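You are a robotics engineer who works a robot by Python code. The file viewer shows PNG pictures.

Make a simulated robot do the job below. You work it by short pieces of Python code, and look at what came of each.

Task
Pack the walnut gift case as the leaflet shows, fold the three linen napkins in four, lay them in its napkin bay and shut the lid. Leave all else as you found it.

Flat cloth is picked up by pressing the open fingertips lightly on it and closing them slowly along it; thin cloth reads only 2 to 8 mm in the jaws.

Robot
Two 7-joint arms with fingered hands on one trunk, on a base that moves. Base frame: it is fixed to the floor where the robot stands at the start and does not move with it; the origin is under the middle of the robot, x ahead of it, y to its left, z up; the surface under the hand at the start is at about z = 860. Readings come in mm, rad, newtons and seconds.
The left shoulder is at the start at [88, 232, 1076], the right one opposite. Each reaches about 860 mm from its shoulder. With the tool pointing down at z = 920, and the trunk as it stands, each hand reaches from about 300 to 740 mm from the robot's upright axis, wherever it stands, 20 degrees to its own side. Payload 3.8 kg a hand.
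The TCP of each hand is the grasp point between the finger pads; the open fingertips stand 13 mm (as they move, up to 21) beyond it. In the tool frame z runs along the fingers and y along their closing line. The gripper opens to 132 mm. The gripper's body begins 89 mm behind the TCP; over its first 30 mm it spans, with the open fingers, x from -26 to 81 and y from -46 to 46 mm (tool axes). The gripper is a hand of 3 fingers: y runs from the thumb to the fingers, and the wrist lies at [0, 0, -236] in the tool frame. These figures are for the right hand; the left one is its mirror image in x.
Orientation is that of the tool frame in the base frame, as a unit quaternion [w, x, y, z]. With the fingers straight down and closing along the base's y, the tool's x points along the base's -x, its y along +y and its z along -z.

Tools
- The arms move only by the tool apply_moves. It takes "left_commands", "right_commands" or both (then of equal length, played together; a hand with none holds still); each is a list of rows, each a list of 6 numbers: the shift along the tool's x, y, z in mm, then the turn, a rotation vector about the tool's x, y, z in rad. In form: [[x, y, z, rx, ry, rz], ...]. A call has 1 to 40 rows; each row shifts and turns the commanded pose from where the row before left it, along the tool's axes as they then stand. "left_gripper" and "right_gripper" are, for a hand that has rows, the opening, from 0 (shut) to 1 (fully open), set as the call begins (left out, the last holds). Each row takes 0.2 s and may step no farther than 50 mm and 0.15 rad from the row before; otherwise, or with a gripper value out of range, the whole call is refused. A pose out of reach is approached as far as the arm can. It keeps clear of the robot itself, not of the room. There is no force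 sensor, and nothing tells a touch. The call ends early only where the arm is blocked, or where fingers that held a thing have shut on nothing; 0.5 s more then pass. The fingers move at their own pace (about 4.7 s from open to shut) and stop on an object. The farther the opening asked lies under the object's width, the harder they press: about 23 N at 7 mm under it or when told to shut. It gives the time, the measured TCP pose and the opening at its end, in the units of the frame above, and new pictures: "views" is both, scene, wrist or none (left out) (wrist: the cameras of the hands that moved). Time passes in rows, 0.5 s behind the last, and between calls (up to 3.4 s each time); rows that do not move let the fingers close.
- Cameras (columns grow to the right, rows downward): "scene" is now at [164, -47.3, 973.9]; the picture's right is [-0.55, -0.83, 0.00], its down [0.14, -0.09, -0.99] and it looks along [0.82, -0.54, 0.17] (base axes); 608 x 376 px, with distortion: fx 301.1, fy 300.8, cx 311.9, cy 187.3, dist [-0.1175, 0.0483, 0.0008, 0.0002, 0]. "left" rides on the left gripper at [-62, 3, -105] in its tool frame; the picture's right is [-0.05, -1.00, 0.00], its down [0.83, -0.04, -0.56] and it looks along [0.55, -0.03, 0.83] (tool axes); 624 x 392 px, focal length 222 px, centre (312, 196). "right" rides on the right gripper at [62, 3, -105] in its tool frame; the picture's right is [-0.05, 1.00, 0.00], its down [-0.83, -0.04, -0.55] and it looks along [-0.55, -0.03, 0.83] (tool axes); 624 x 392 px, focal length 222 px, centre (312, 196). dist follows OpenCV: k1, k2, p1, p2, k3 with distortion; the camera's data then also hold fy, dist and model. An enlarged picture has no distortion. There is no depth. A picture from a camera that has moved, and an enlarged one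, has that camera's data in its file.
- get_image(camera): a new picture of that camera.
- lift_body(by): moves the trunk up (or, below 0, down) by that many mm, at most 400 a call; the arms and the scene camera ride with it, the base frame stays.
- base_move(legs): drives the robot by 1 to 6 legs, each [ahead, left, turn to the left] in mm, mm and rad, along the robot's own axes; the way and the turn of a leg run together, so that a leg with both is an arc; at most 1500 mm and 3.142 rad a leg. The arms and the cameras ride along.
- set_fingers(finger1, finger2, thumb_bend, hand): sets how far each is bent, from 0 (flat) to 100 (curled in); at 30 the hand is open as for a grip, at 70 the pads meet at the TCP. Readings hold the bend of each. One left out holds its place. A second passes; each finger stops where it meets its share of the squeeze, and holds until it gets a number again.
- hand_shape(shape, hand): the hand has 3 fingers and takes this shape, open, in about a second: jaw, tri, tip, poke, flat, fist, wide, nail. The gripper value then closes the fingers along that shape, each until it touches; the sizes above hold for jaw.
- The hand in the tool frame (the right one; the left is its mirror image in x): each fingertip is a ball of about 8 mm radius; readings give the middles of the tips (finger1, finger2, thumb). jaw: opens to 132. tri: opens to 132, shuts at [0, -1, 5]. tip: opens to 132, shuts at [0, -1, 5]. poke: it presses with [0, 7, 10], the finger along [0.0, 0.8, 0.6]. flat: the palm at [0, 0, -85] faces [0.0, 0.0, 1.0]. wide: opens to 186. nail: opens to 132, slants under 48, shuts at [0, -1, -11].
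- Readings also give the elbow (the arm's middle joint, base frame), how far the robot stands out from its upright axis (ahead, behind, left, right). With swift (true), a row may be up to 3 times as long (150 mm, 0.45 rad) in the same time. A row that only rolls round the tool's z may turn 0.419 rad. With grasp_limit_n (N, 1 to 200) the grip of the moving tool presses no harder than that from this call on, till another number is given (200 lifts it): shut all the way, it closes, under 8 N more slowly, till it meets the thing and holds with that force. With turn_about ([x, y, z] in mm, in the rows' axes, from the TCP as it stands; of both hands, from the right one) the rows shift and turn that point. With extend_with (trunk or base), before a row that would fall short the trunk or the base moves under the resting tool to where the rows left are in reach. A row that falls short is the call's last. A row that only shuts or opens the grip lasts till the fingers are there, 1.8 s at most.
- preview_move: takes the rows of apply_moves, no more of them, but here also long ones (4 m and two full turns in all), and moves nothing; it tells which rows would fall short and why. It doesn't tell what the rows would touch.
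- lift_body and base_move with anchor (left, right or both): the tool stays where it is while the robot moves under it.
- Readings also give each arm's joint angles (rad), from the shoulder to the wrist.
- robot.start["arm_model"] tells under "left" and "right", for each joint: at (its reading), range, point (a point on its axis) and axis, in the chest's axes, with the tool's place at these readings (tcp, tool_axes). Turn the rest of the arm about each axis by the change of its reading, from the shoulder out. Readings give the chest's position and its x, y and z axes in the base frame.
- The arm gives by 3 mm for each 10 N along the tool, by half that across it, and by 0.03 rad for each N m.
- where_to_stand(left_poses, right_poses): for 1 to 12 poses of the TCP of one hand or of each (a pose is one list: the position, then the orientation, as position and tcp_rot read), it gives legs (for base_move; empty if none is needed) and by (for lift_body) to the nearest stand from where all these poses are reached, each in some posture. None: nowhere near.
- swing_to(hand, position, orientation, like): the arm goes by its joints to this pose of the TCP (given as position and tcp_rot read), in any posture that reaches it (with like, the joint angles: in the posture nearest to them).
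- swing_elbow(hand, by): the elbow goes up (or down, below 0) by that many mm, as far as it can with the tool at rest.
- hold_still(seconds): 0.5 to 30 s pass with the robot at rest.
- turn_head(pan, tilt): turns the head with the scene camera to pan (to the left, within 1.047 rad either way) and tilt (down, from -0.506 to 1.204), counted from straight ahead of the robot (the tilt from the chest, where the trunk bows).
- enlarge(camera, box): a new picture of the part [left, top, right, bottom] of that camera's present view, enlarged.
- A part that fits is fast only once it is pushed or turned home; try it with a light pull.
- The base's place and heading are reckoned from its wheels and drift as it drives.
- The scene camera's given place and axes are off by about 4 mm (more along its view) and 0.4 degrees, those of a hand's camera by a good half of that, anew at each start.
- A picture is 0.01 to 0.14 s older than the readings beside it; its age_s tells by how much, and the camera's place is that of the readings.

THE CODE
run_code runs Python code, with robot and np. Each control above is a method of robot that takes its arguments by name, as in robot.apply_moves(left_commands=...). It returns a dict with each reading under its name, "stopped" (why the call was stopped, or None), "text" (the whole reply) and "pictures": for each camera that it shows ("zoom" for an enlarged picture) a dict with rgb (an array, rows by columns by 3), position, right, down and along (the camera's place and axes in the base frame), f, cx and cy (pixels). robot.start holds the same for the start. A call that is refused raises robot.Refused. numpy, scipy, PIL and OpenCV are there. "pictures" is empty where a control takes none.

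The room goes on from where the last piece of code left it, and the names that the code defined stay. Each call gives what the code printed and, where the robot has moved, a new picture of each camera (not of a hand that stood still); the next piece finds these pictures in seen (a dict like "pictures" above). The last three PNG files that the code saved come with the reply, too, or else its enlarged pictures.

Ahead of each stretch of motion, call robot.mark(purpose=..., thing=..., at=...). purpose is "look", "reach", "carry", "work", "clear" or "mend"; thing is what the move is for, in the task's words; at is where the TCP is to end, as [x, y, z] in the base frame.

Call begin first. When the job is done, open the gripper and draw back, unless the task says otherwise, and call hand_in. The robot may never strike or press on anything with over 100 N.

Request:
begin()

```text
The code runs in /workdir/runs/start0.
t: 0.0
left_position: [472.2, -12.4, 1103.9]
left_tcp_rot: [0.001, 0.001, 1.0, -0.003]
left_width: 131.7
left_shape: jaw
left_bend: [30.0, 30.0, 30.0]
left_fingertips: [[-12.6, 73.8, 4.2], [12.1, 73.5, 4.8], [0.3, -75.2, 3.4]]
left_joint angles: [2.644, 0.721, -1.457, 1.328, -0.983, 1.77, -0.346]
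left_elbow: [351.0, 252.1, 1264.0]
right_position: [311.4, -390.5, 1217.2]
right_tcp_rot: [0.003, 0.0, 1.0, 0.002]
right_width: 131.7
right_shape: jaw
right_bend: [30.0, 30.0, 30.0]
right_fingertips: [[11.9, 74.7, 4.5], [-11.9, 74.1, 4.7], [0.7, -74.9, 4.4]]
right_joint angles: [0.923, 2.553, 0.012, 1.522, -0.609, 2.005, 1.81]
right_elbow: [54.1, -435.9, 1305.1]
trunk travel left (down, up): [-359.0, 122.0]
robot x, y, heading: [-0.6, -2.5, -0.002]
stands out: [560.0, 280.0, 320.0, 510.0]
chest position: [44.7, -0.1, 1058.3]
chest axes: [[0.8807, 0.0, -0.4737], [0.0, 1.0, 0.0], [0.4737, 0.0, 0.8807]]
head pan, tilt: [-0.585, -0.171]
at 0 s; pictures: scene, right, left
```

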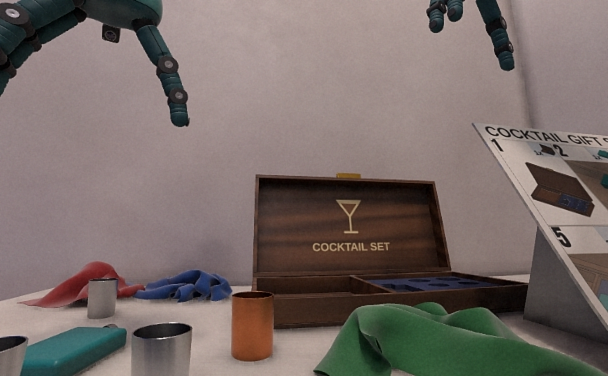

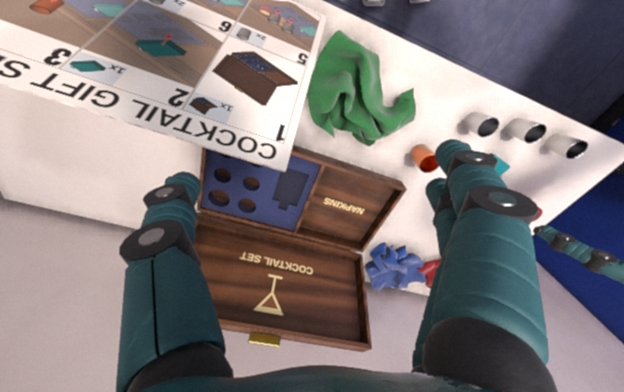

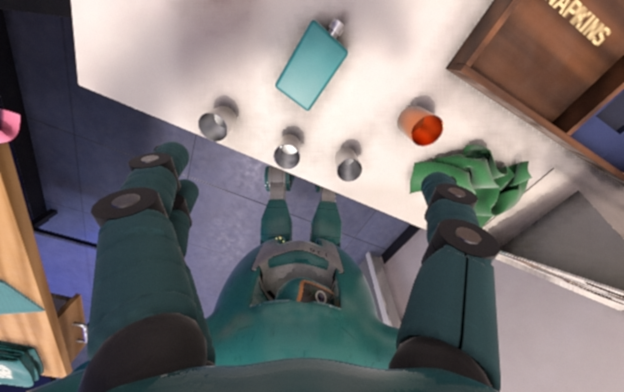

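```python
import json, os
from PIL import Image
s=robot.start
for k,v in s.items():
    if k not in('pictures','text'): print(k, v)
for c,p in s['pictures'].items():
    print(c,{k:(v if k!='rgb' else v.shape) for k,v in p.items()})
r=robot.enlarge(camera='right',box=[0,0,330,200])
z=r['pictures']['zoom']
print({k:(v if k!='rgb' else v.shape) for k,v in z.items()})
Image.fromarray(z['rgb'][::-1,::-1]).save('leaf0.png')
print(os.getcwd())
```

```text
stopped None
t 0.0
left_position [472.2, -12.4, 1103.9]
left_tcp_rot [0.001, 0.001, 1.0, -0.003]
left_width 131.7
left_shape jaw
left_bend [30.0, 30.0, 30.0]
left_fingertips [[-12.6, 73.8, 4.2], [12.1, 73.5, 4.8], [0.3, -75.2, 3.4]]
left_joint angles [2.644, 0.721, -1.457, 1.328, -0.983, 1.77, -0.346]
left_elbow [351.0, 252.1, 1264.0]
right_position [311.4, -390.5, 1217.2]
right_tcp_rot [0.003, 0.0, 1.0, 0.002]
right_width 131.7
right_shape jaw
right_bend [30.0, 30.0, 30.0]
right_fingertips [[11.9, 74.7, 4.5], [-11.9, 74.1, 4.7], [0.7, -74.9, 4.4]]
right_joint angles [0.923, 2.553, 0.012, 1.522, -0.609, 2.005, 1.81]
right_elbow [54.1, -435.9, 1305.1]
trunk travel left (down, up) [-359.0, 122.0]
robot x, y, heading [-0.6, -2.5, -0.002]
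stands out [560.0, 280.0, 320.0, 510.0]
chest position [44.7, -0.1, 1058.3]
chest axes [[0.8807, 0.0, -0.4737], [0.0, 1.0, 0.0], [0.4737, 0.0, 0.8807]]
head pan, tilt [-0.585, -0.171]
arm_model {'left': {'at': [2.6447, 0.721, -1.45665, 1.32802, -0.98279, 1.76907, -0.34592], 'range': [[-1.15192, 2.96706], [-0.40143, 2.56563], [-2.56563, 2.56563], [0.03491, 2.51327], [-2.86234, 2.86234], [-2.00713, 2.00713], [-3.00197, 3.00197]], 'point': [[20.0, 173.9, 0.0], [29.7, 231.6, 36.6], [71.8, 246.4, 122.4], [172.8, 251.8, 326.4], [203.2, 175.4, 382.8], [242.7, -11.2, 450.5], [268.8, -11.4, 402.1]], 'axis': [[0.0, -0.9553, -0.2955], [-0.8791, -0.1409, 0.4554], [-0.4351, -0.1533, -0.8872], [0.8955, 0.0285, -0.4441], [-0.1953, 0.922, -0.3345], [0.8294, 0.3372, 0.4453], [-0.4747, 0.0051, 0.8802]], 'slides': [False, False, False, False, False, False, False], 'tcp': [354.9, -12.4, 242.5], 'tool_axes': [[-0.8802, 0.0019, -0.4747], [0.0041, 1.0, -0.0036], [0.4747, -0.0051, -0.8802]]}, 'right': {'at': [0.92276, 2.55289, 0.01222, 1.52245, -0.60842, 2.00521, 1.81026], 'range': [[-1.15192, 2.96706], [-0.40143, 2.56563], [-2.56563, 2.56563], [0.03491, 2.51327], [-2.86234, 2.86234], [-2.00713, 2.00713], [-3.00197, 3.00197]], 'point': [[20.0, -173.9, 0.0], [36.3, -240.5, 7.7], [-12.4, -301.4, 65.1], [-108.2, -436.1, 221.5], [-69.5, -434.7, 313.4], [46.1, -391.4, 473.8], [72.5, -391.1, 425.5]], 'axis': [[0.0, -0.9553, 0.2955], [-0.6036, -0.2356, -0.7617], [-0.5026, -0.6291, 0.593], [-0.6262, 0.7378, 0.252], [0.5711, 0.214, 0.7925], [-0.2104, 0.9713, -0.1107], [0.4794, 0.0039, -0.8776]], 'slides': [False, False, False, False, False, False, False], 'tcp': [159.4, -390.4, 266.4], 'tool_axes': [[-0.8776, -0.0005, -0.4794], [-0.0023, 1.0, 0.0032], [0.4794, 0.0039, -0.8776]]}}
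scene {'position': array([164. , -47.3, 973.9]), 'right': array([-0.5522, -0.8337,  0.    ]), 'down': array([ 0.1413, -0.0936, -0.9855]), 'along': array([ 0.8216, -0.5442,  0.1695]), 'f': 301.1, 'cx': 311.9, 'cy': 187.3, 'fy': 300.8, 'dist': array([-0.1175,  0.0483,  0.0008,  0.0002,  0.    ]), 'model': 'radial', 'age_s': 0.026, 'rgb': (376, 608, 3)}
right {'position': array([ 248.5, -388.1, 1321.6]), 'right': array([0.0508, 0.9987, 0.0049]), 'down': array([ 0.8264, -0.0448,  0.5613]), 'along': array([ 0.5608, -0.0245, -0.8276]), 'f': 222.0, 'cx': 312.0, 'cy': 196.0, 'age_s': 0.04, 'rgb': (392, 624, 3)}
left {'position': array([ 535.5,   -7.8, 1208.2]), 'right': array([ 0.0507, -0.9988,  0.0046]), 'down': array([-0.832 , -0.0397,  0.5534]), 'along': array([-0.5525, -0.0319, -0.8329]), 'f': 222.0, 'cx': 312.0, 'cy': 196.0, 'age_s': 0.035, 'rgb': (392, 624, 3)}
{'position': array([ 248.5, -388.1, 1321.6]), 'right': array([0.0508, 0.9987, 0.0049]), 'down': array([ 0.8264, -0.0448,  0.5613]), 'along': array([ 0.5608, -0.0245, -0.8276]), 'f': 419.8, 'cx': 590.0, 'cy': 370.6, 'age_s': 0.04, 'rgb': (392, 624, 3)}
/workdir/runs/start0
at 0 s; pictures: leaf0.png
```

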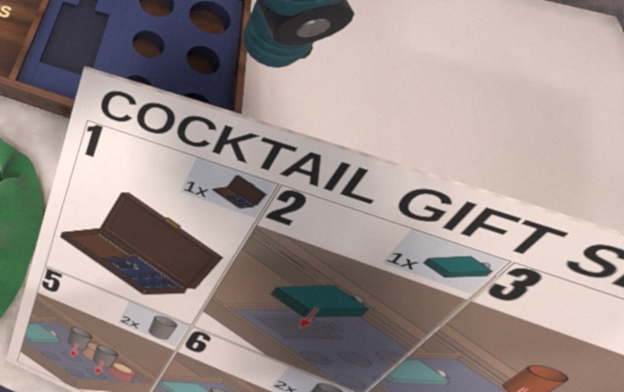

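```python
robot.mark(purpose='look',thing='leaflet',at=[311.4,-390.5,1217.2])
r=robot.turn_head(pan=-1.047,tilt=0.0)
print(r['text'])
p=r['pictures']['scene']
print({k:(v if k!='rgb' else v.shape) for k,v in p.items()})
```

```text
t: 1.1
left_position: [472.2, -12.4, 1103.9]
left_tcp_rot: [0.001, 0.001, 1.0, -0.003]
left_width: 131.7
left_shape: jaw
left_bend: [30.0, 30.0, 30.0]
left_fingertips: [[-12.6, 73.8, 4.2], [12.1, 73.5, 4.8], [0.3, -75.2, 3.4]]
left_joint angles: [2.644, 0.721, -1.457, 1.328, -0.983, 1.77, -0.346]
left_elbow: [351.0, 252.1, 1264.0]
right_position: [311.4, -390.5, 1217.2]
right_tcp_rot: [0.003, 0.0, 1.0, 0.002]
right_width: 131.7
right_shape: jaw
right_bend: [30.0, 30.0, 30.0]
right_fingertips: [[11.9, 74.7, 4.5], [-11.9, 74.1, 4.7], [0.7, -74.9, 4.4]]
right_joint angles: [0.923, 2.553, 0.012, 1.522, -0.609, 2.005, 1.81]
right_elbow: [54.1, -435.9, 1305.1]
trunk travel left (down, up): [-359.0, 122.0]
robot x, y, heading: [-0.6, -2.5, -0.002]
stands out: [560.0, 280.0, 320.0, 510.0]
chest position: [44.7, -0.1, 1058.3]
chest axes: [[0.8807, 0.0, -0.4737], [0.0, 1.0, 0.0], [0.4737, 0.0, 0.8807]]
head pan, tilt: [-0.599, -0.002]
cut short: leg 1
{'position': array([167.9, -51.4, 959. ]), 'right': array([-0.5636, -0.8261,  0.    ]), 'down': array([ 0.0015, -0.001 , -1.    ]), 'along': array([ 0.8261, -0.5636,  0.0018]), 'f': 301.1, 'cx': 311.9, 'cy': 187.3, 'fy': 300.8, 'dist': array([-0.1175,  0.0483,  0.0008,  0.0002,  0.    ]), 'model': 'radial', 'age_s': 0.033, 'rgb': (376, 608, 3)}
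at 1 s; pictures: scene
```

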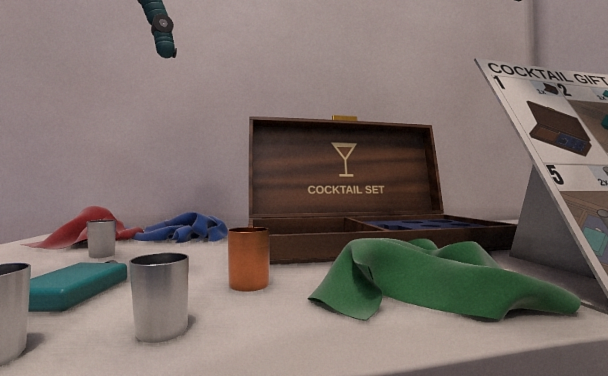

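```python
import cv2
from scipy.spatial.transform import Rotation as Rot
def ray(p,u,v):
    x=(u-p['cx'])/p['f']; y=(v-p['cy'])/p.get('fy',p['f'])
    if 'dist' in p and p['dist'] is not None:
        K=np.array([[p['f'],0,p['cx']],[0,p.get('fy',p['f']),p['cy']],[0,0,1.]])
        x,y=cv2.undistortPoints(np.array([[[u,v]]],float),K,np.array(p['dist'],float))[0,0]
    d=np.array(p['along'])+x*np.array(p['right'])+y*np.array(p['down'])
    return np.array(p['position'],float),d/np.linalg.norm(d)
def hit(p,u,v,z):
    o,d=ray(p,u,v); return o+d*(z-o[2])/d[2]
def proj(p,P):
    P=np.asarray(P,float); D=P-np.array(p['position'])
    a=D@np.array(p['along']); x=D@np.array(p['right'])/a; y=D@np.array(p['down'])/a
    if 'dist' in p and p['dist'] is not None:
        k1,k2,p1,p2,k3=p['dist']; r2=x*x+y*y; g=1+k1*r2+k2*r2**2+k3*r2**3
        x,y=x*g+2*p1*x*y+p2*(r2+2*x*x), y*g+p1*(r2+2*y*y)+2*p2*x*y
    u=p['cx']+p['f']*x; v=p['cy']+p.get('fy',p['f'])*y
    u=np.where(a>0,u,-1e4); v=np.where(a>0,v,-1e4)
    return np.stack([u,v],-1)
def tri(*obs):
    A=np.zeros((3,3));b=np.zeros(3);L=[]
    for p,u,v in obs:
        o,d=ray(p,u,v);M=np.eye(3)-np.outer(d,d);A+=M;b+=M@o;L.append((o,M))
    X=np.linalg.solve(A,b)
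    return X,[round(float(np.linalg.norm(M@(X-o))),1) for o,M in L]
def ortho(p,z,xr,yr,s=1.0,grid=50):
    # picture: up=+x, left=+y
    xs=np.arange(xr[1],xr[0],-1/s); ys=np.arange(yr[1],yr[0],-1/s)
    X,Y=np.meshgrid(xs,ys,indexing='ij')
    uv=proj(p,np.stack([X,Y,np.full_like(X,z)],-1)).astype(np.float32)
    im=cv2.remap(p['rgb'],uv[...,0],uv[...,1],cv2.INTER_CUBIC)
    im=np.ascontiguousarray(im)
    if grid:
        ov=im.copy()
        for x in range(int(np.ceil(xr[0]/grid))*grid,int(xr[1])+1,grid):
            r_=int((xr[1]-x)*s); cv2.line(ov,(0,r_),(im.shape[1],r_),(255,255,0),1)
        for y in range(int(np.ceil(yr[0]/grid))*grid,int(yr[1])+1,grid):
            c_=int((yr[1]-y)*s); cv2.line(ov,(c_,0),(c_,im.shape[0]),(255,255,0),1)
        im=cv2.addWeighted(im,0.7,ov,0.3,0)
        for x in range(int(np.ceil(xr[0]/grid))*grid,int(xr[1])+1,grid):
            cv2.putText(im,str(x),(2,int((xr[1]-x)*s)-2),0,0.4,(255,0,0),1)
        for y in range(int(np.ceil(yr[0]/grid))*grid,int(yr[1])+1,grid):
            cv2.putText(im,str(y),(int((yr[1]-y)*s)+2,12),0,0.4,(255,0,0),1)
    return im
def save(im,n): Image.fromarray(im).save(n)
P0=robot.start['pictures']
save(ortho(P0['left'],860,(50,900),(-600,400),1.0),'oL.png')
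save(ortho(P0['right'],860,(50,1000),(-900,400),0.9),'oR.png')
```

```text
at 1 s; pictures: oL.png, oR.png
```

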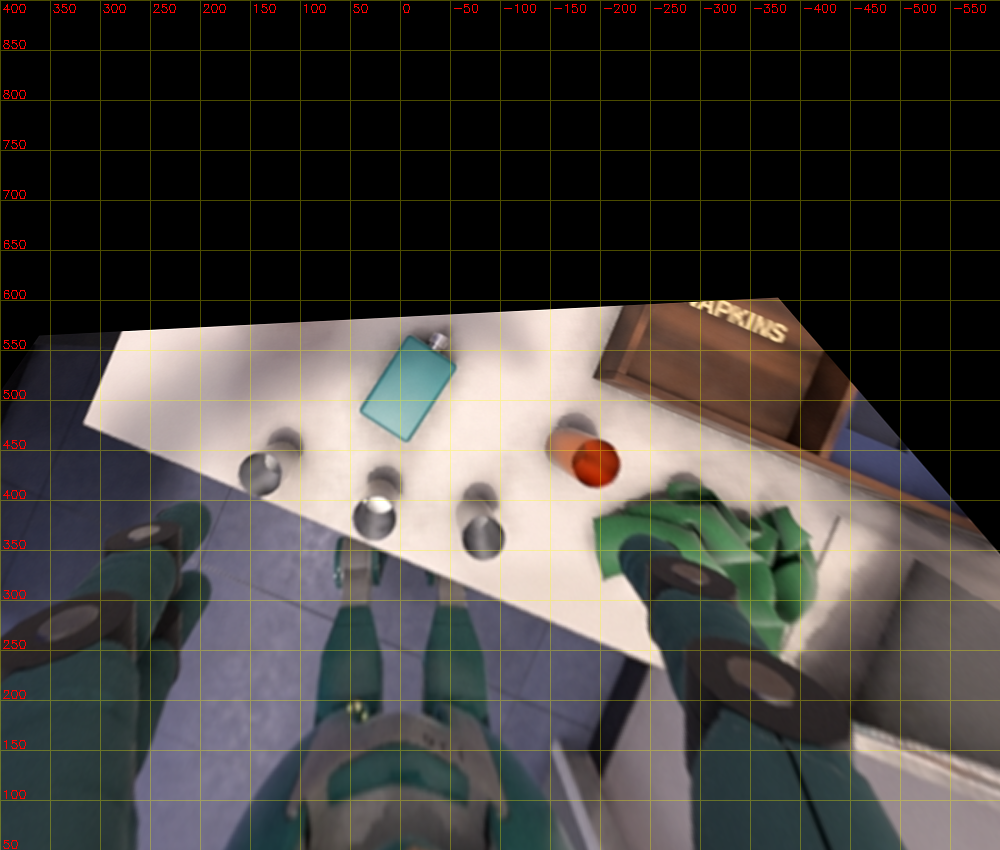

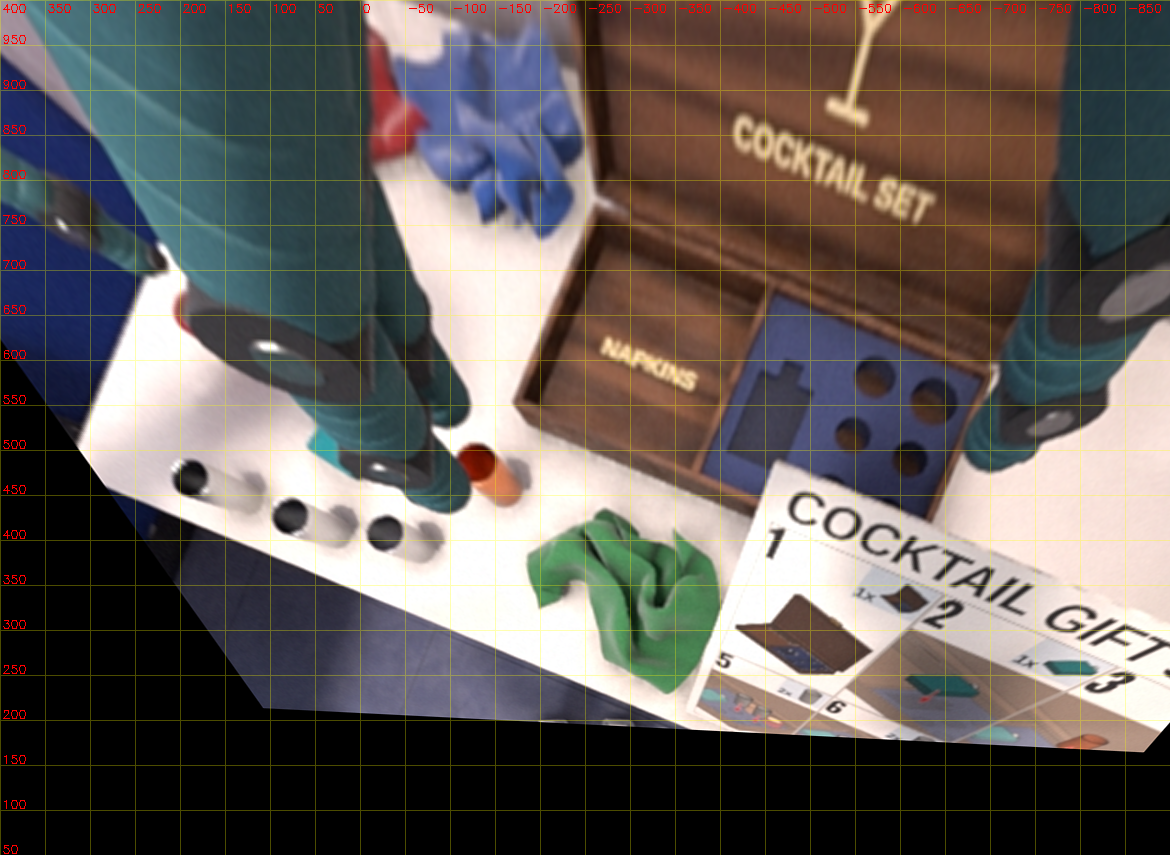

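```python
print('leaf top-left',tri((P0['scene'],474,123),(P0['right'],286,171)))
print('lid top-left',tri((P0['scene'],256,175),(P0['right'],370,349)))
print('latch',tri((P0['scene'],348,175),(P0['right'],264,342)))
print('case FL top',tri((P0['left'],448,68),(P0['right'],405,188)))
def zoom(cam,box,name=None):
    z=robot.enlarge(camera=cam,box=[int(b) for b in box])['pictures']['zoom']
    if name: save(z['rgb'],name)
    return z
z1=zoom('left',[312,150,624,392],'z1.png')
z2=zoom('left',[0,100,400,392],'z2.png')
z3=zoom('scene',[0,170,300,356],'z3.png')
```

```text
leaf top-left (array([ 348.88328428, -420.11480447, 1121.97726045]), [3.2, 3.2])
lid top-left (array([ 771.8353649 , -297.76170948, 1116.43015867]), [5.4, 5.4])
latch (array([ 703.47727765, -503.82748011, 1127.0407191 ]), [4.3, 4.3])
case FL top (array([ 527.28605325, -183.64415277,  888.25170732]), [4.3, 4.3])
at 1 s; pictures: z1.png, z2.png, z3.png
```

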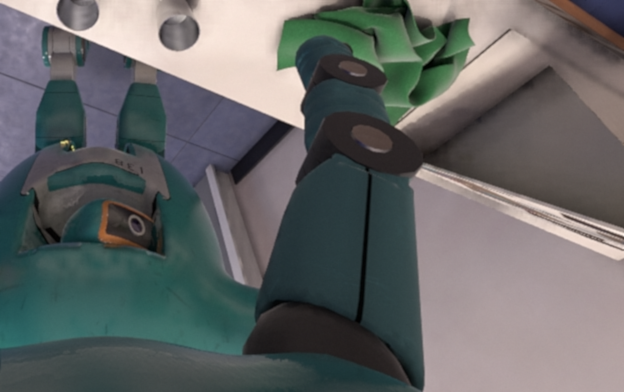

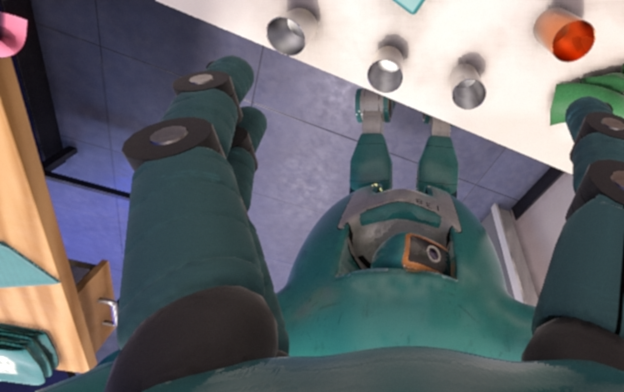

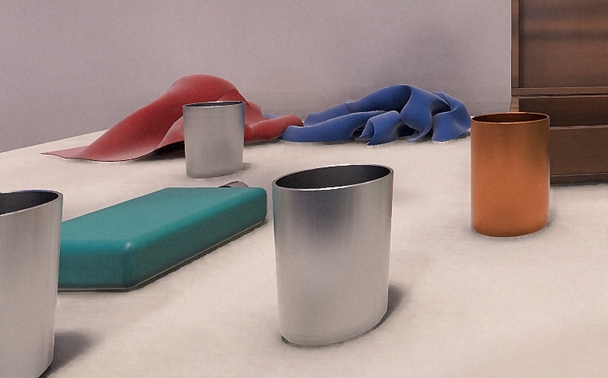

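```python
robot.mark(purpose='look',thing='leaflet',at=[140,-479,1217])
r=robot.base_move(legs=[[0,0,-0.39]])
print(r['text'])
```

```text
t: 2.8
left_position: [430.8, -193.9, 1104.0]
left_tcp_rot: [0.0, 0.198, 0.98, -0.003]
left_width: 131.7
left_shape: jaw
left_bend: [30.0, 30.0, 30.0]
left_fingertips: [[-12.6, 73.8, 4.2], [12.1, 73.5, 4.8], [0.3, -75.2, 3.4]]
left_joint angles: [2.644, 0.721, -1.457, 1.328, -0.983, 1.77, -0.346]
left_elbow: [421.1, 96.0, 1263.8]
right_position: [136.6, -480.3, 1217.6]
right_tcp_rot: [0.004, 0.197, 0.98, 0.001]
right_width: 131.7
right_shape: jaw
right_bend: [30.0, 30.0, 30.0]
right_fingertips: [[11.9, 74.7, 4.5], [-11.9, 74.1, 4.7], [0.7, -74.9, 4.4]]
right_joint angles: [0.923, 2.553, 0.012, 1.522, -0.609, 2.005, 1.81]
right_elbow: [-118.0, -422.9, 1305.2]
trunk travel left (down, up): [-359.0, 122.0]
robot x, y, heading: [0.0, 0.0, -0.399]
stands out: [560.0, 280.0, 320.0, 510.0]
chest position: [41.6, -17.2, 1058.2]
chest axes: [[0.8121, -0.3405, -0.4738], [0.3866, 0.9223, -0.0002], [0.437, -0.183, 0.8806]]
head pan, tilt: [-0.599, -0.002]
at 3 s; pictures: scene, right, left
```

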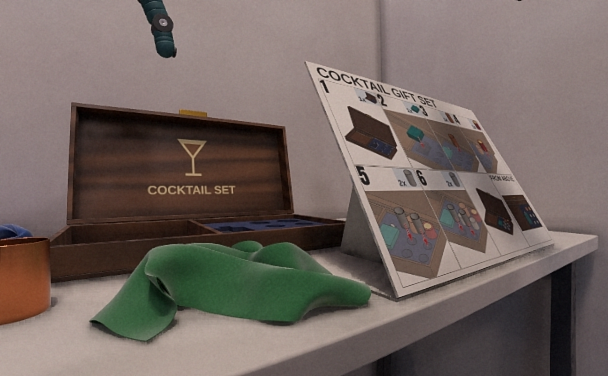

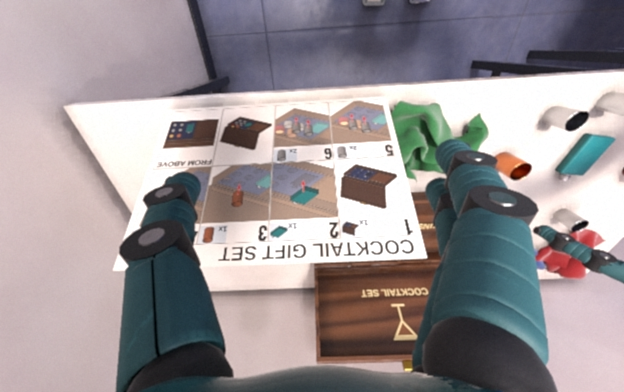

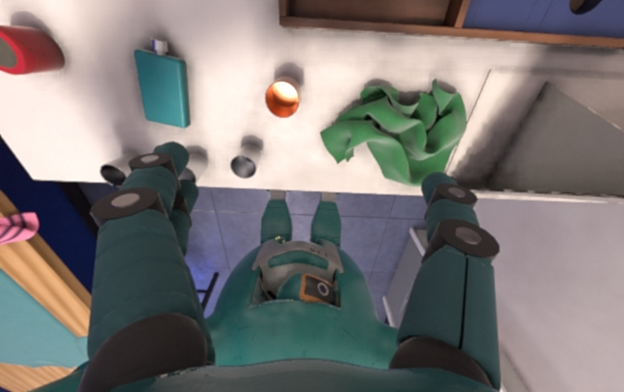

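```python
P1=dict(seen)
za=zoom('right',[265,160,405,248]); zb=zoom('right',[270,90,400,172]); zc=zoom('right',[150,95,280,177]); zd=zoom('right',[150,160,290,248])
f=lambda z:z['rgb'][::-1,::-1]
print(za['rgb'].shape,zb['rgb'].shape,zc['rgb'].shape,zd['rgb'].shape)
def up(im,s): return cv2.resize(np.ascontiguousarray(im),None,fx=s,fy=s,interpolation=cv2.INTER_CUBIC)
def tile(ims,n=2):
    h=max(i.shape[0] for i in ims); w=max(i.shape[1] for i in ims)
    rows=(len(ims)+n-1)//n
    o=np.zeros((h*rows,w*n,3),np.uint8)
    for k,i in enumerate(ims): o[k//n*h:k//n*h+i.shape[0],k%n*w:k%n*w+i.shape[1]]=i
    return o
save(tile([f(za),f(zd),f(zb),f(zc)]),'leaf1.png')
ze=zoom('scene',[390,90,510,180]); zf=zoom('scene',[460,165,560,265]);zg=zoom('scene',[355,160,495,285])
save(tile([ze['rgb'],zf['rgb'],zg['rgb']]),'leaf2.png')
```

```text
(392, 624, 3) (392, 624, 3) (392, 624, 3) (392, 624, 3)
at 3 s; pictures: leaf1.png, leaf2.png
```

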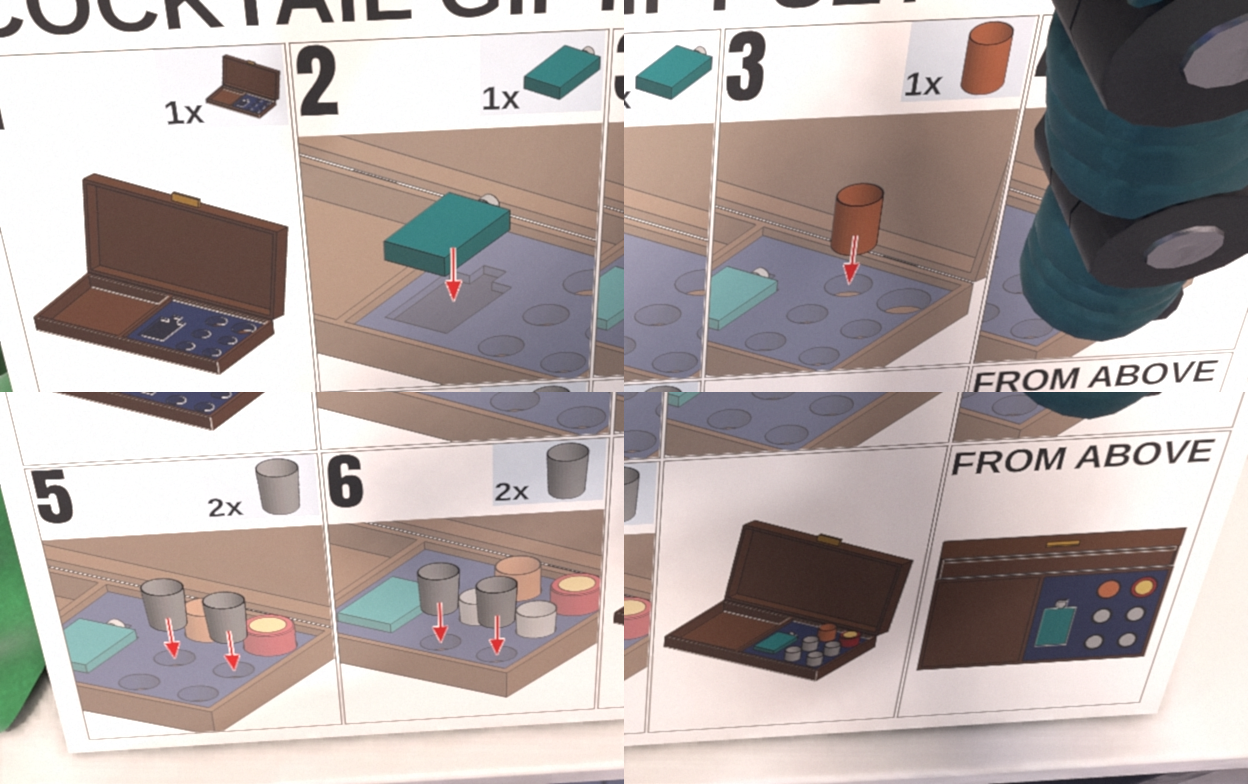

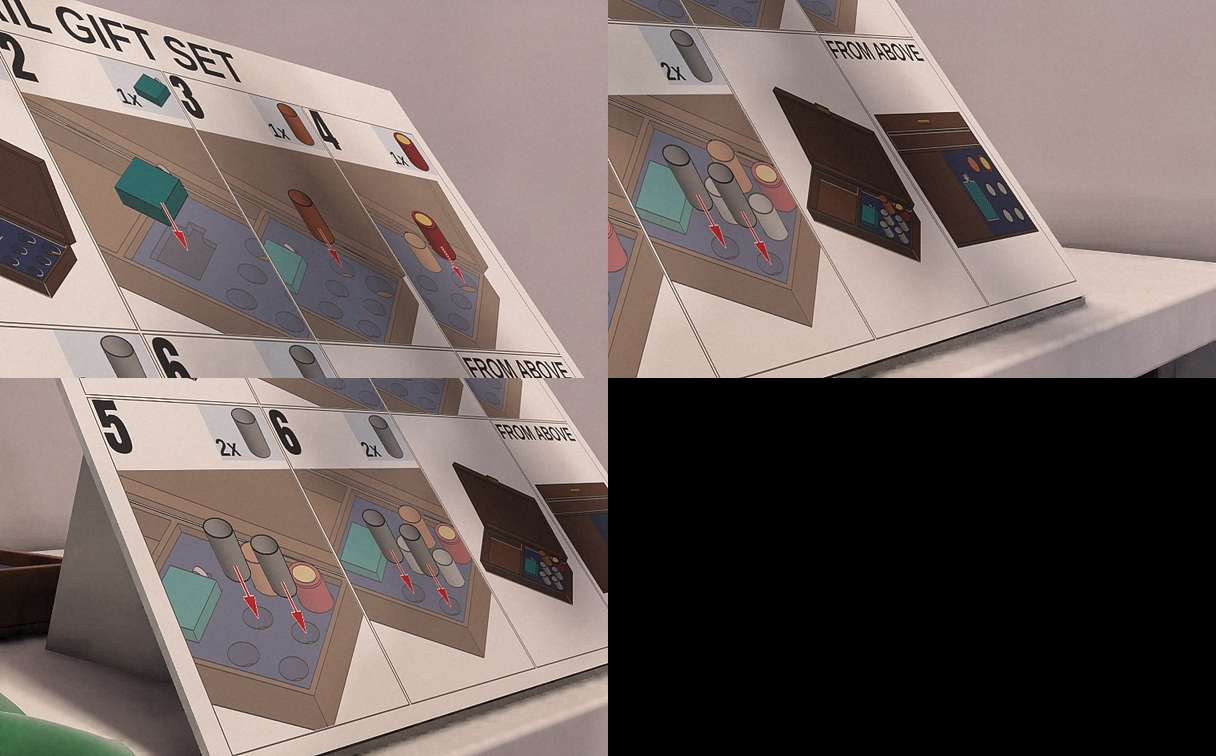

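```python
TH=-0.39
RT=Rot.from_euler('z',TH).as_matrix()   # table frame -> base
def T(p):
    q=dict(p)
    for k in('position','right','down','along'): q[k]=RT.T@np.array(p[k],float)
    return q
def B(v): return [round(float(x),1) for x in RT@np.array(v,float)]
save(ortho(T(P1['left']),860,(250,650),(-500,500),1.2),'oL.png')
save(ortho(T(P1['right']),860,(250,1050),(-900,500),0.9),'oR.png')
za=zoom('right',[322,138,370,168]); zb=zoom('right',[262,140,310,170]); zc=zoom('right',[155,110,225,154]); zd=zoom('right',[270,98,396,160])
save(tile([f(za),f(zb),f(zc),f(zd)]),'leaf1.png')
```

```text
at 3 s; pictures: oL.png, oR.png, leaf1.png
```

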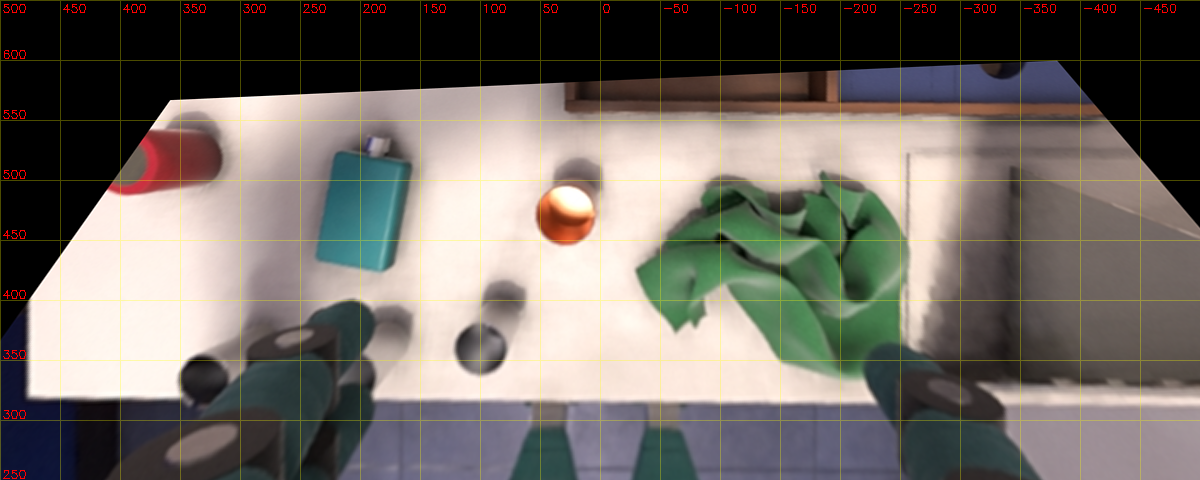

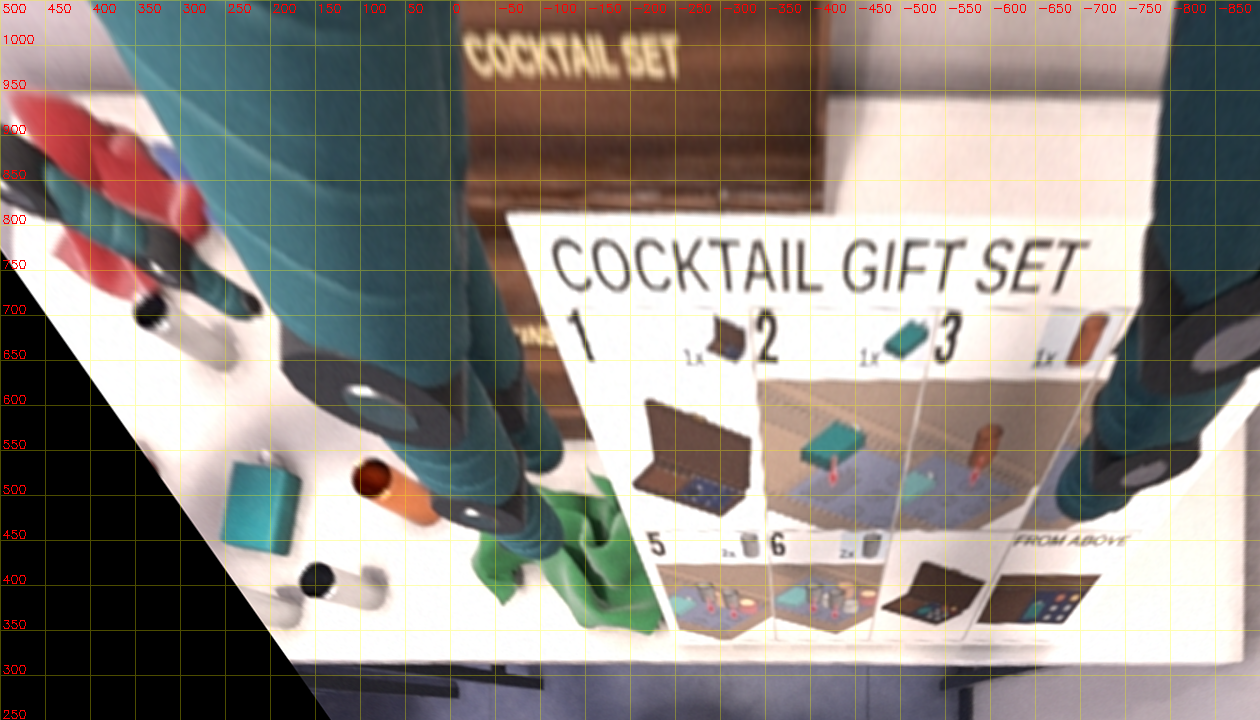

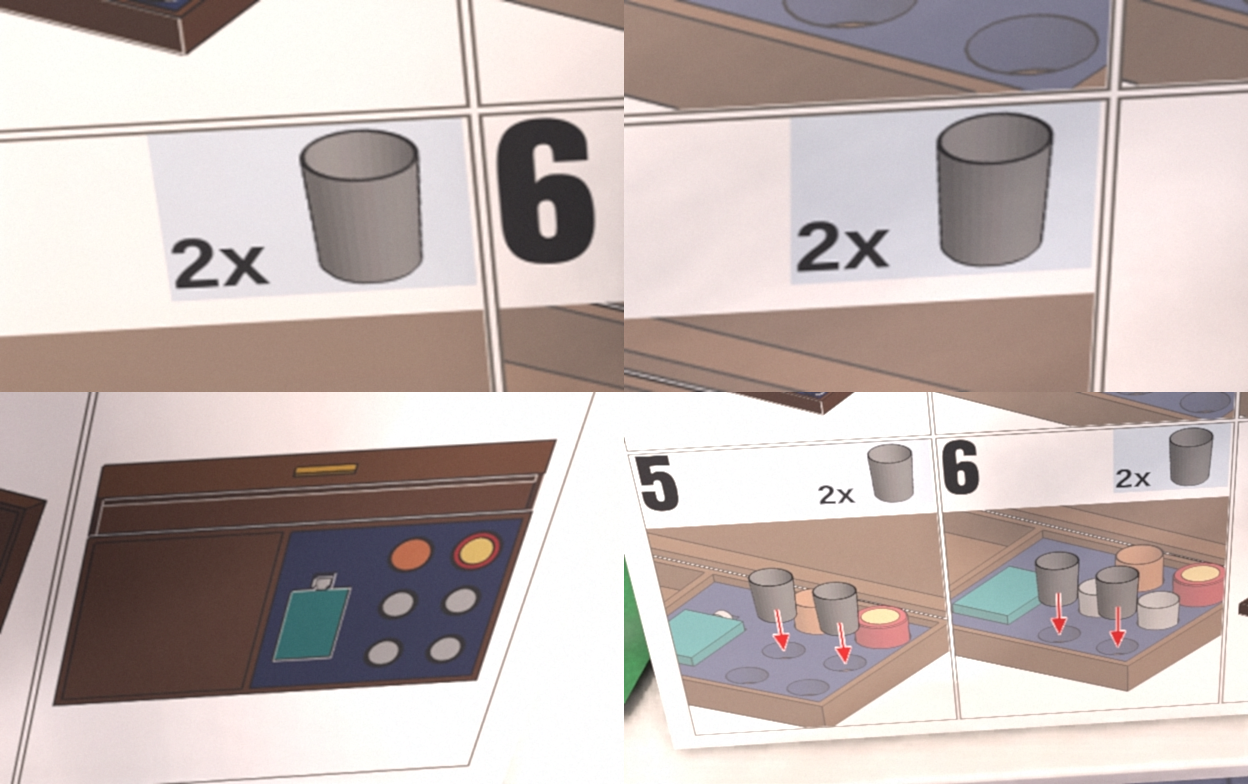

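```python
R0=T(P0['right']);L0=T(P0['left']);S0=T(P0['scene']);R1=T(P1['right']);L1=T(P1['left']);S1=T(P1['scene'])
save(ortho(R0,888,(520,860),(-480,60),2.2,grid=20),'oR.png')
za=zoom('scene',[40,95,360,293]); zb=zoom('left',[0,0,200,126]); zc=zoom('left',[260,0,624,229])
save(tile([za['rgb'],zb['rgb'],zc['rgb']]),'t.png')
Sa=T(za);Lb=T(zb);Lc=T(zc)
```

```text
at 3 s; pictures: oR.png, t.png
```

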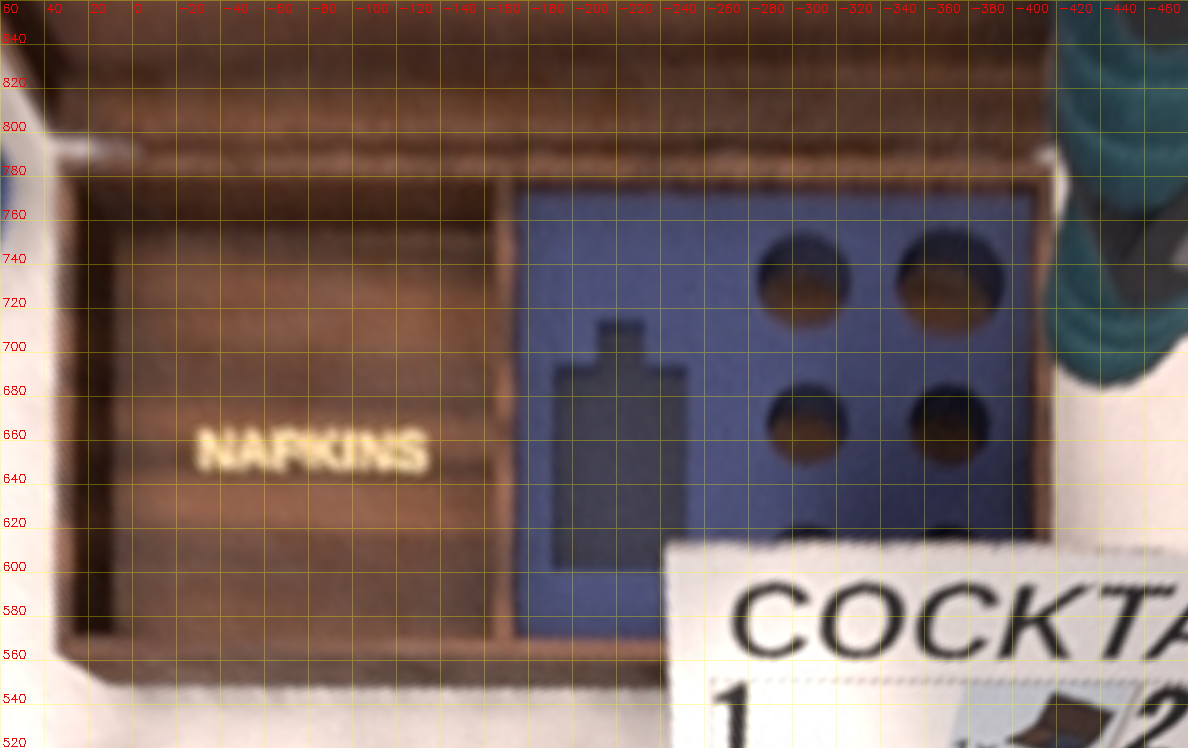

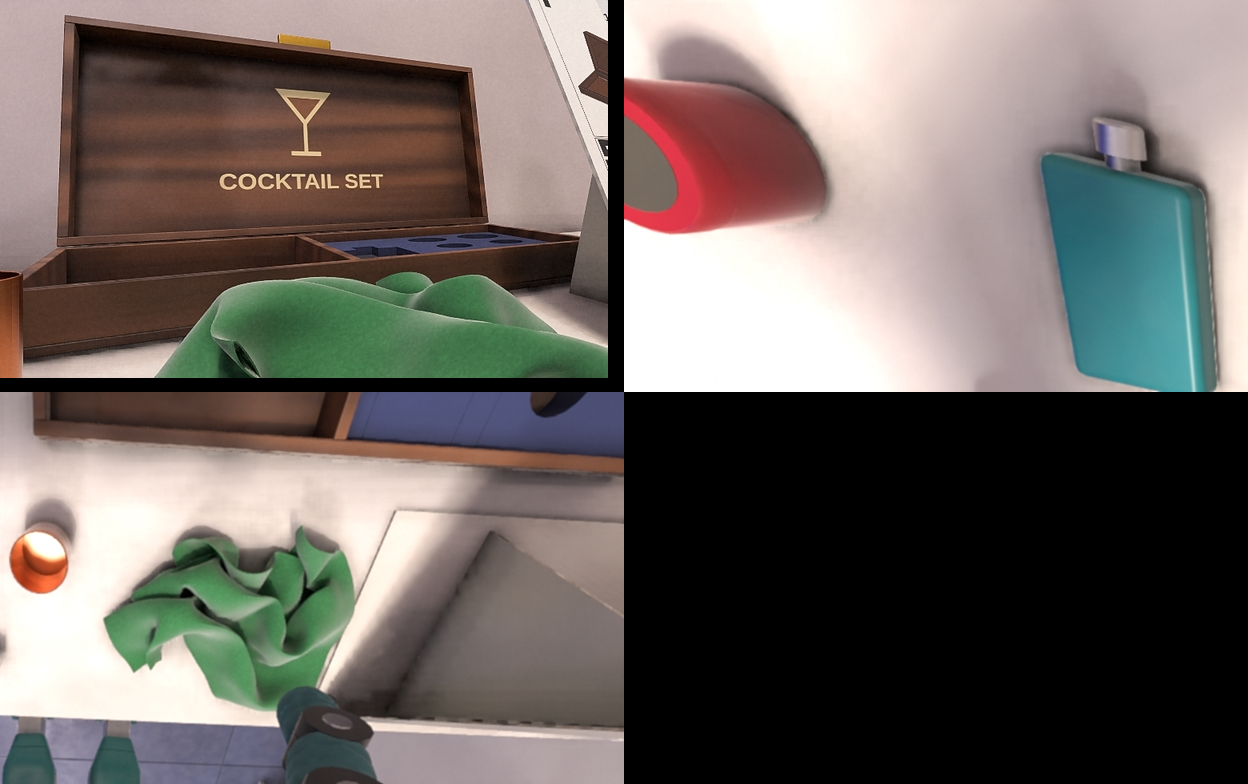

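```python
Z3=T(z3)
save(up(z3['rgb'],2),'z3.png')
# FK model
AM=robot.start['arm_model']
def rotv(ax,a): return Rot.from_rotvec(np.array(ax)/np.linalg.norm(ax)*a).as_matrix()
def fk(hand,q,chest=None):
    m=AM[hand]; R=np.eye(3); t=np.zeros(3); pts=[];axs=[]
    for i in range(7):
        p=np.array(m['point'][i]); pts.append(R@p+t); axs.append(R@np.array(m['axis'][i]))
        Ri=rotv(m['axis'][i],q[i]-m['at'][i])
        t=R@(p-Ri@p)+t; R=R@Ri
    tcp=R@np.array(m['tcp'])+t; Rt=R@np.array(m['tool_axes']).T
    pts=np.array(pts);axs=np.array(axs)
    if chest is not None:
        c,C=chest; return C@tcp+c, C@Rt, pts@C.T+c, axs@C.T
    return tcp,Rt,pts,axs
def q2R(q): return Rot.from_quat([q[1],q[2],q[3],q[0]]).as_matrix()
def R2q(R):
    x,y,z,w=Rot.from_matrix(R).as_quat(); return [float(w),float(x),float(y),float(z)]
ST=r
def chestT(s): return RT.T@np.array(s['chest position']), RT.T@np.array(s['chest axes']).T
def poseT(s,h): return RT.T@np.array(s[h+'_position']), RT.T@q2R(s[h+'_tcp_rot'])
for h in('left','right'):
    o=fk(h,ST[h+'_joint angles'],chestT(ST)); print(h,o[0].round(1),poseT(ST,h)[0].round(1)); print(o[2].round(0))
print(ST.keys())
```

```text
left [ 472.4  -15.1 1103.2] [ 472.2  -15.6 1104. ]
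[[  64.  174. 1049.]
 [  90.  231. 1076.]
 [ 168.  245. 1132.]
 [ 354.  250. 1264.]
 [ 407.  173. 1299.]
 [ 472.  -14. 1340.]
 [ 472.  -14. 1285.]]
right [ 309.  -392.5 1217.5] [ 308.9 -392.3 1217.6]
[[  61. -174. 1049.]
 [  79. -241. 1048.]
 [  63. -302. 1121.]
 [  52. -436. 1305.]
 [ 129. -435. 1367.]
 [ 307. -393. 1454.]
 [ 308. -393. 1399.]]
dict_keys(['stopped', 'text', 't', 'left_position', 'left_tcp_rot', 'left_width', 'left_shape', 'left_bend', 'left_fingertips', 'left_joint angles', 'left_elbow', 'right_position', 'right_tcp_rot', 'right_width', 'right_shape', 'right_bend', 'right_fingertips', 'right_joint angles', 'right_elbow', 'trunk travel left (down, up)', 'robot x, y, heading', 'stands out', 'chest position', 'chest axes', 'head pan, tilt', 'pictures'])
at 3 s; pictures: z3.png
```

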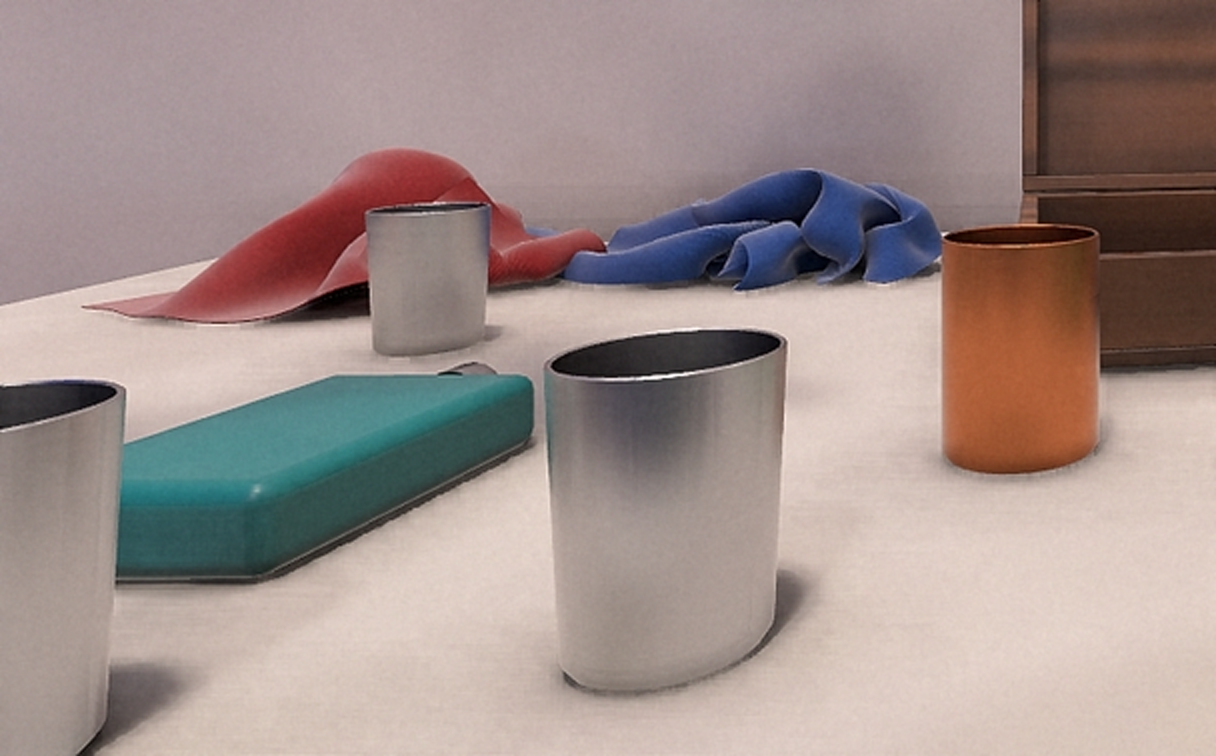

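```python
np.set_printoptions(precision=1,suppress=True,linewidth=160)
print('cupA top',tri((Z3,333,177),(L0,349,169),(L1,243,167),(R0,488,127),(R1,577,121)))
print('cupB top',tri((L0,287,157),(R0,534,133)))
print('cupC top',tri((L0,213,126),(R0,575,151),(L1,113,175)))
print('cupD top',tri((Z3,214,103),(R1,579,224)))
print('copper top',tri((Z3,510.5,117.5),(L0,426,129),(L1,282,100),(R0,429,163),(R1,520,170)))
def width(p,u1,v1,u2,v2,X):
    o,d1=ray(p,u1,v1);o,d2=ray(p,u2,v2)
    return np.linalg.norm(X-o)*np.arccos(d1@d2)
A=tri((Z3,333,177),(L0,349,169),(L1,243,167),(R0,488,127),(R1,577,121))[0]
C=tri((Z3,510.5,117.5),(L0,426,129),(L1,282,100),(R0,429,163),(R1,520,170))[0]
def zat(p,u,v,xy):
    o,d=ray(p,u,v); t=((np.array(xy)-o[:2])@d[:2])/(d[:2]@d[:2]); return o+t*d
Ab=zat(Z3,334,321,A[:2]);Cb=zat(Z3,510,223,C[:2])
print(Ab,Cb)
def widthxy(p,u1,v1,u2,v2,X):
    o,d1=ray(p,u1,v1);o,d2=ray(p,u2,v2)
    a=np.arctan2(d1[1],d1[0])-np.arctan2(d2[1],d2[0])
    return 2*np.linalg.norm((X-o)[:2])*np.sin(abs(a)/2)
print('cup top d',widthxy(Z3,272.5,184,393.5,171,A),'bottom',widthxy(Z3,280,333,387.5,308,A),'copper',widthxy(Z3,471,119,549.5,116,C),widthxy(Z3,471,226,549.5,220,C))
print('flask corner',tri((Z3,128,246),(L1,188,125),(L0,309,109)), hit(Z3,130,290,860))
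for u,v in[(1044-624,154),(1203-624,190),(1077-624,372),(1195-624,390)]: print(hit(Lb,u,v,876))
for u,v in[(1094-624,120),(1143-624,125)]: print(hit(Lb,u,v,869))
```

```text
cupA top (array([387. ,  81.6, 914.1]), [6.0, 1.6, 0.8, 2.0, 3.3])
cupB top (array([367. , 172.7, 914.7]), [0.6, 0.6])
cupC top (array([367.1, 275.7, 917. ]), [0.9, 0.9, 0.9])
cupD top (array([639.7, 231.3, 916.1]), [5.3, 5.3])
copper top (array([481.6,  21.3, 918.5]), [5.1, 2.0, 0.9, 1.2, 3.0])
[388.5  76.4 860.8] [481.6  16.6 861.1]
cup top d 37.17386138483585 bottom 33.060750656962874 copper 40.72401875958761 40.710922236959256
flask corner (array([433.4, 166.3, 877.1]), [2.3, 0.1, 2.3]) [433.4 162.9 860. ]
[524.4 208.1 876. ]
[514.7 147.9 876. ]
[438.2 226.5 876. ]
[432.1 173.6 876. ]
[536.6 188.3 869. ]
[535.8 169.3 869. ]
at 3 s; pictures: none, as the robot has not moved
```

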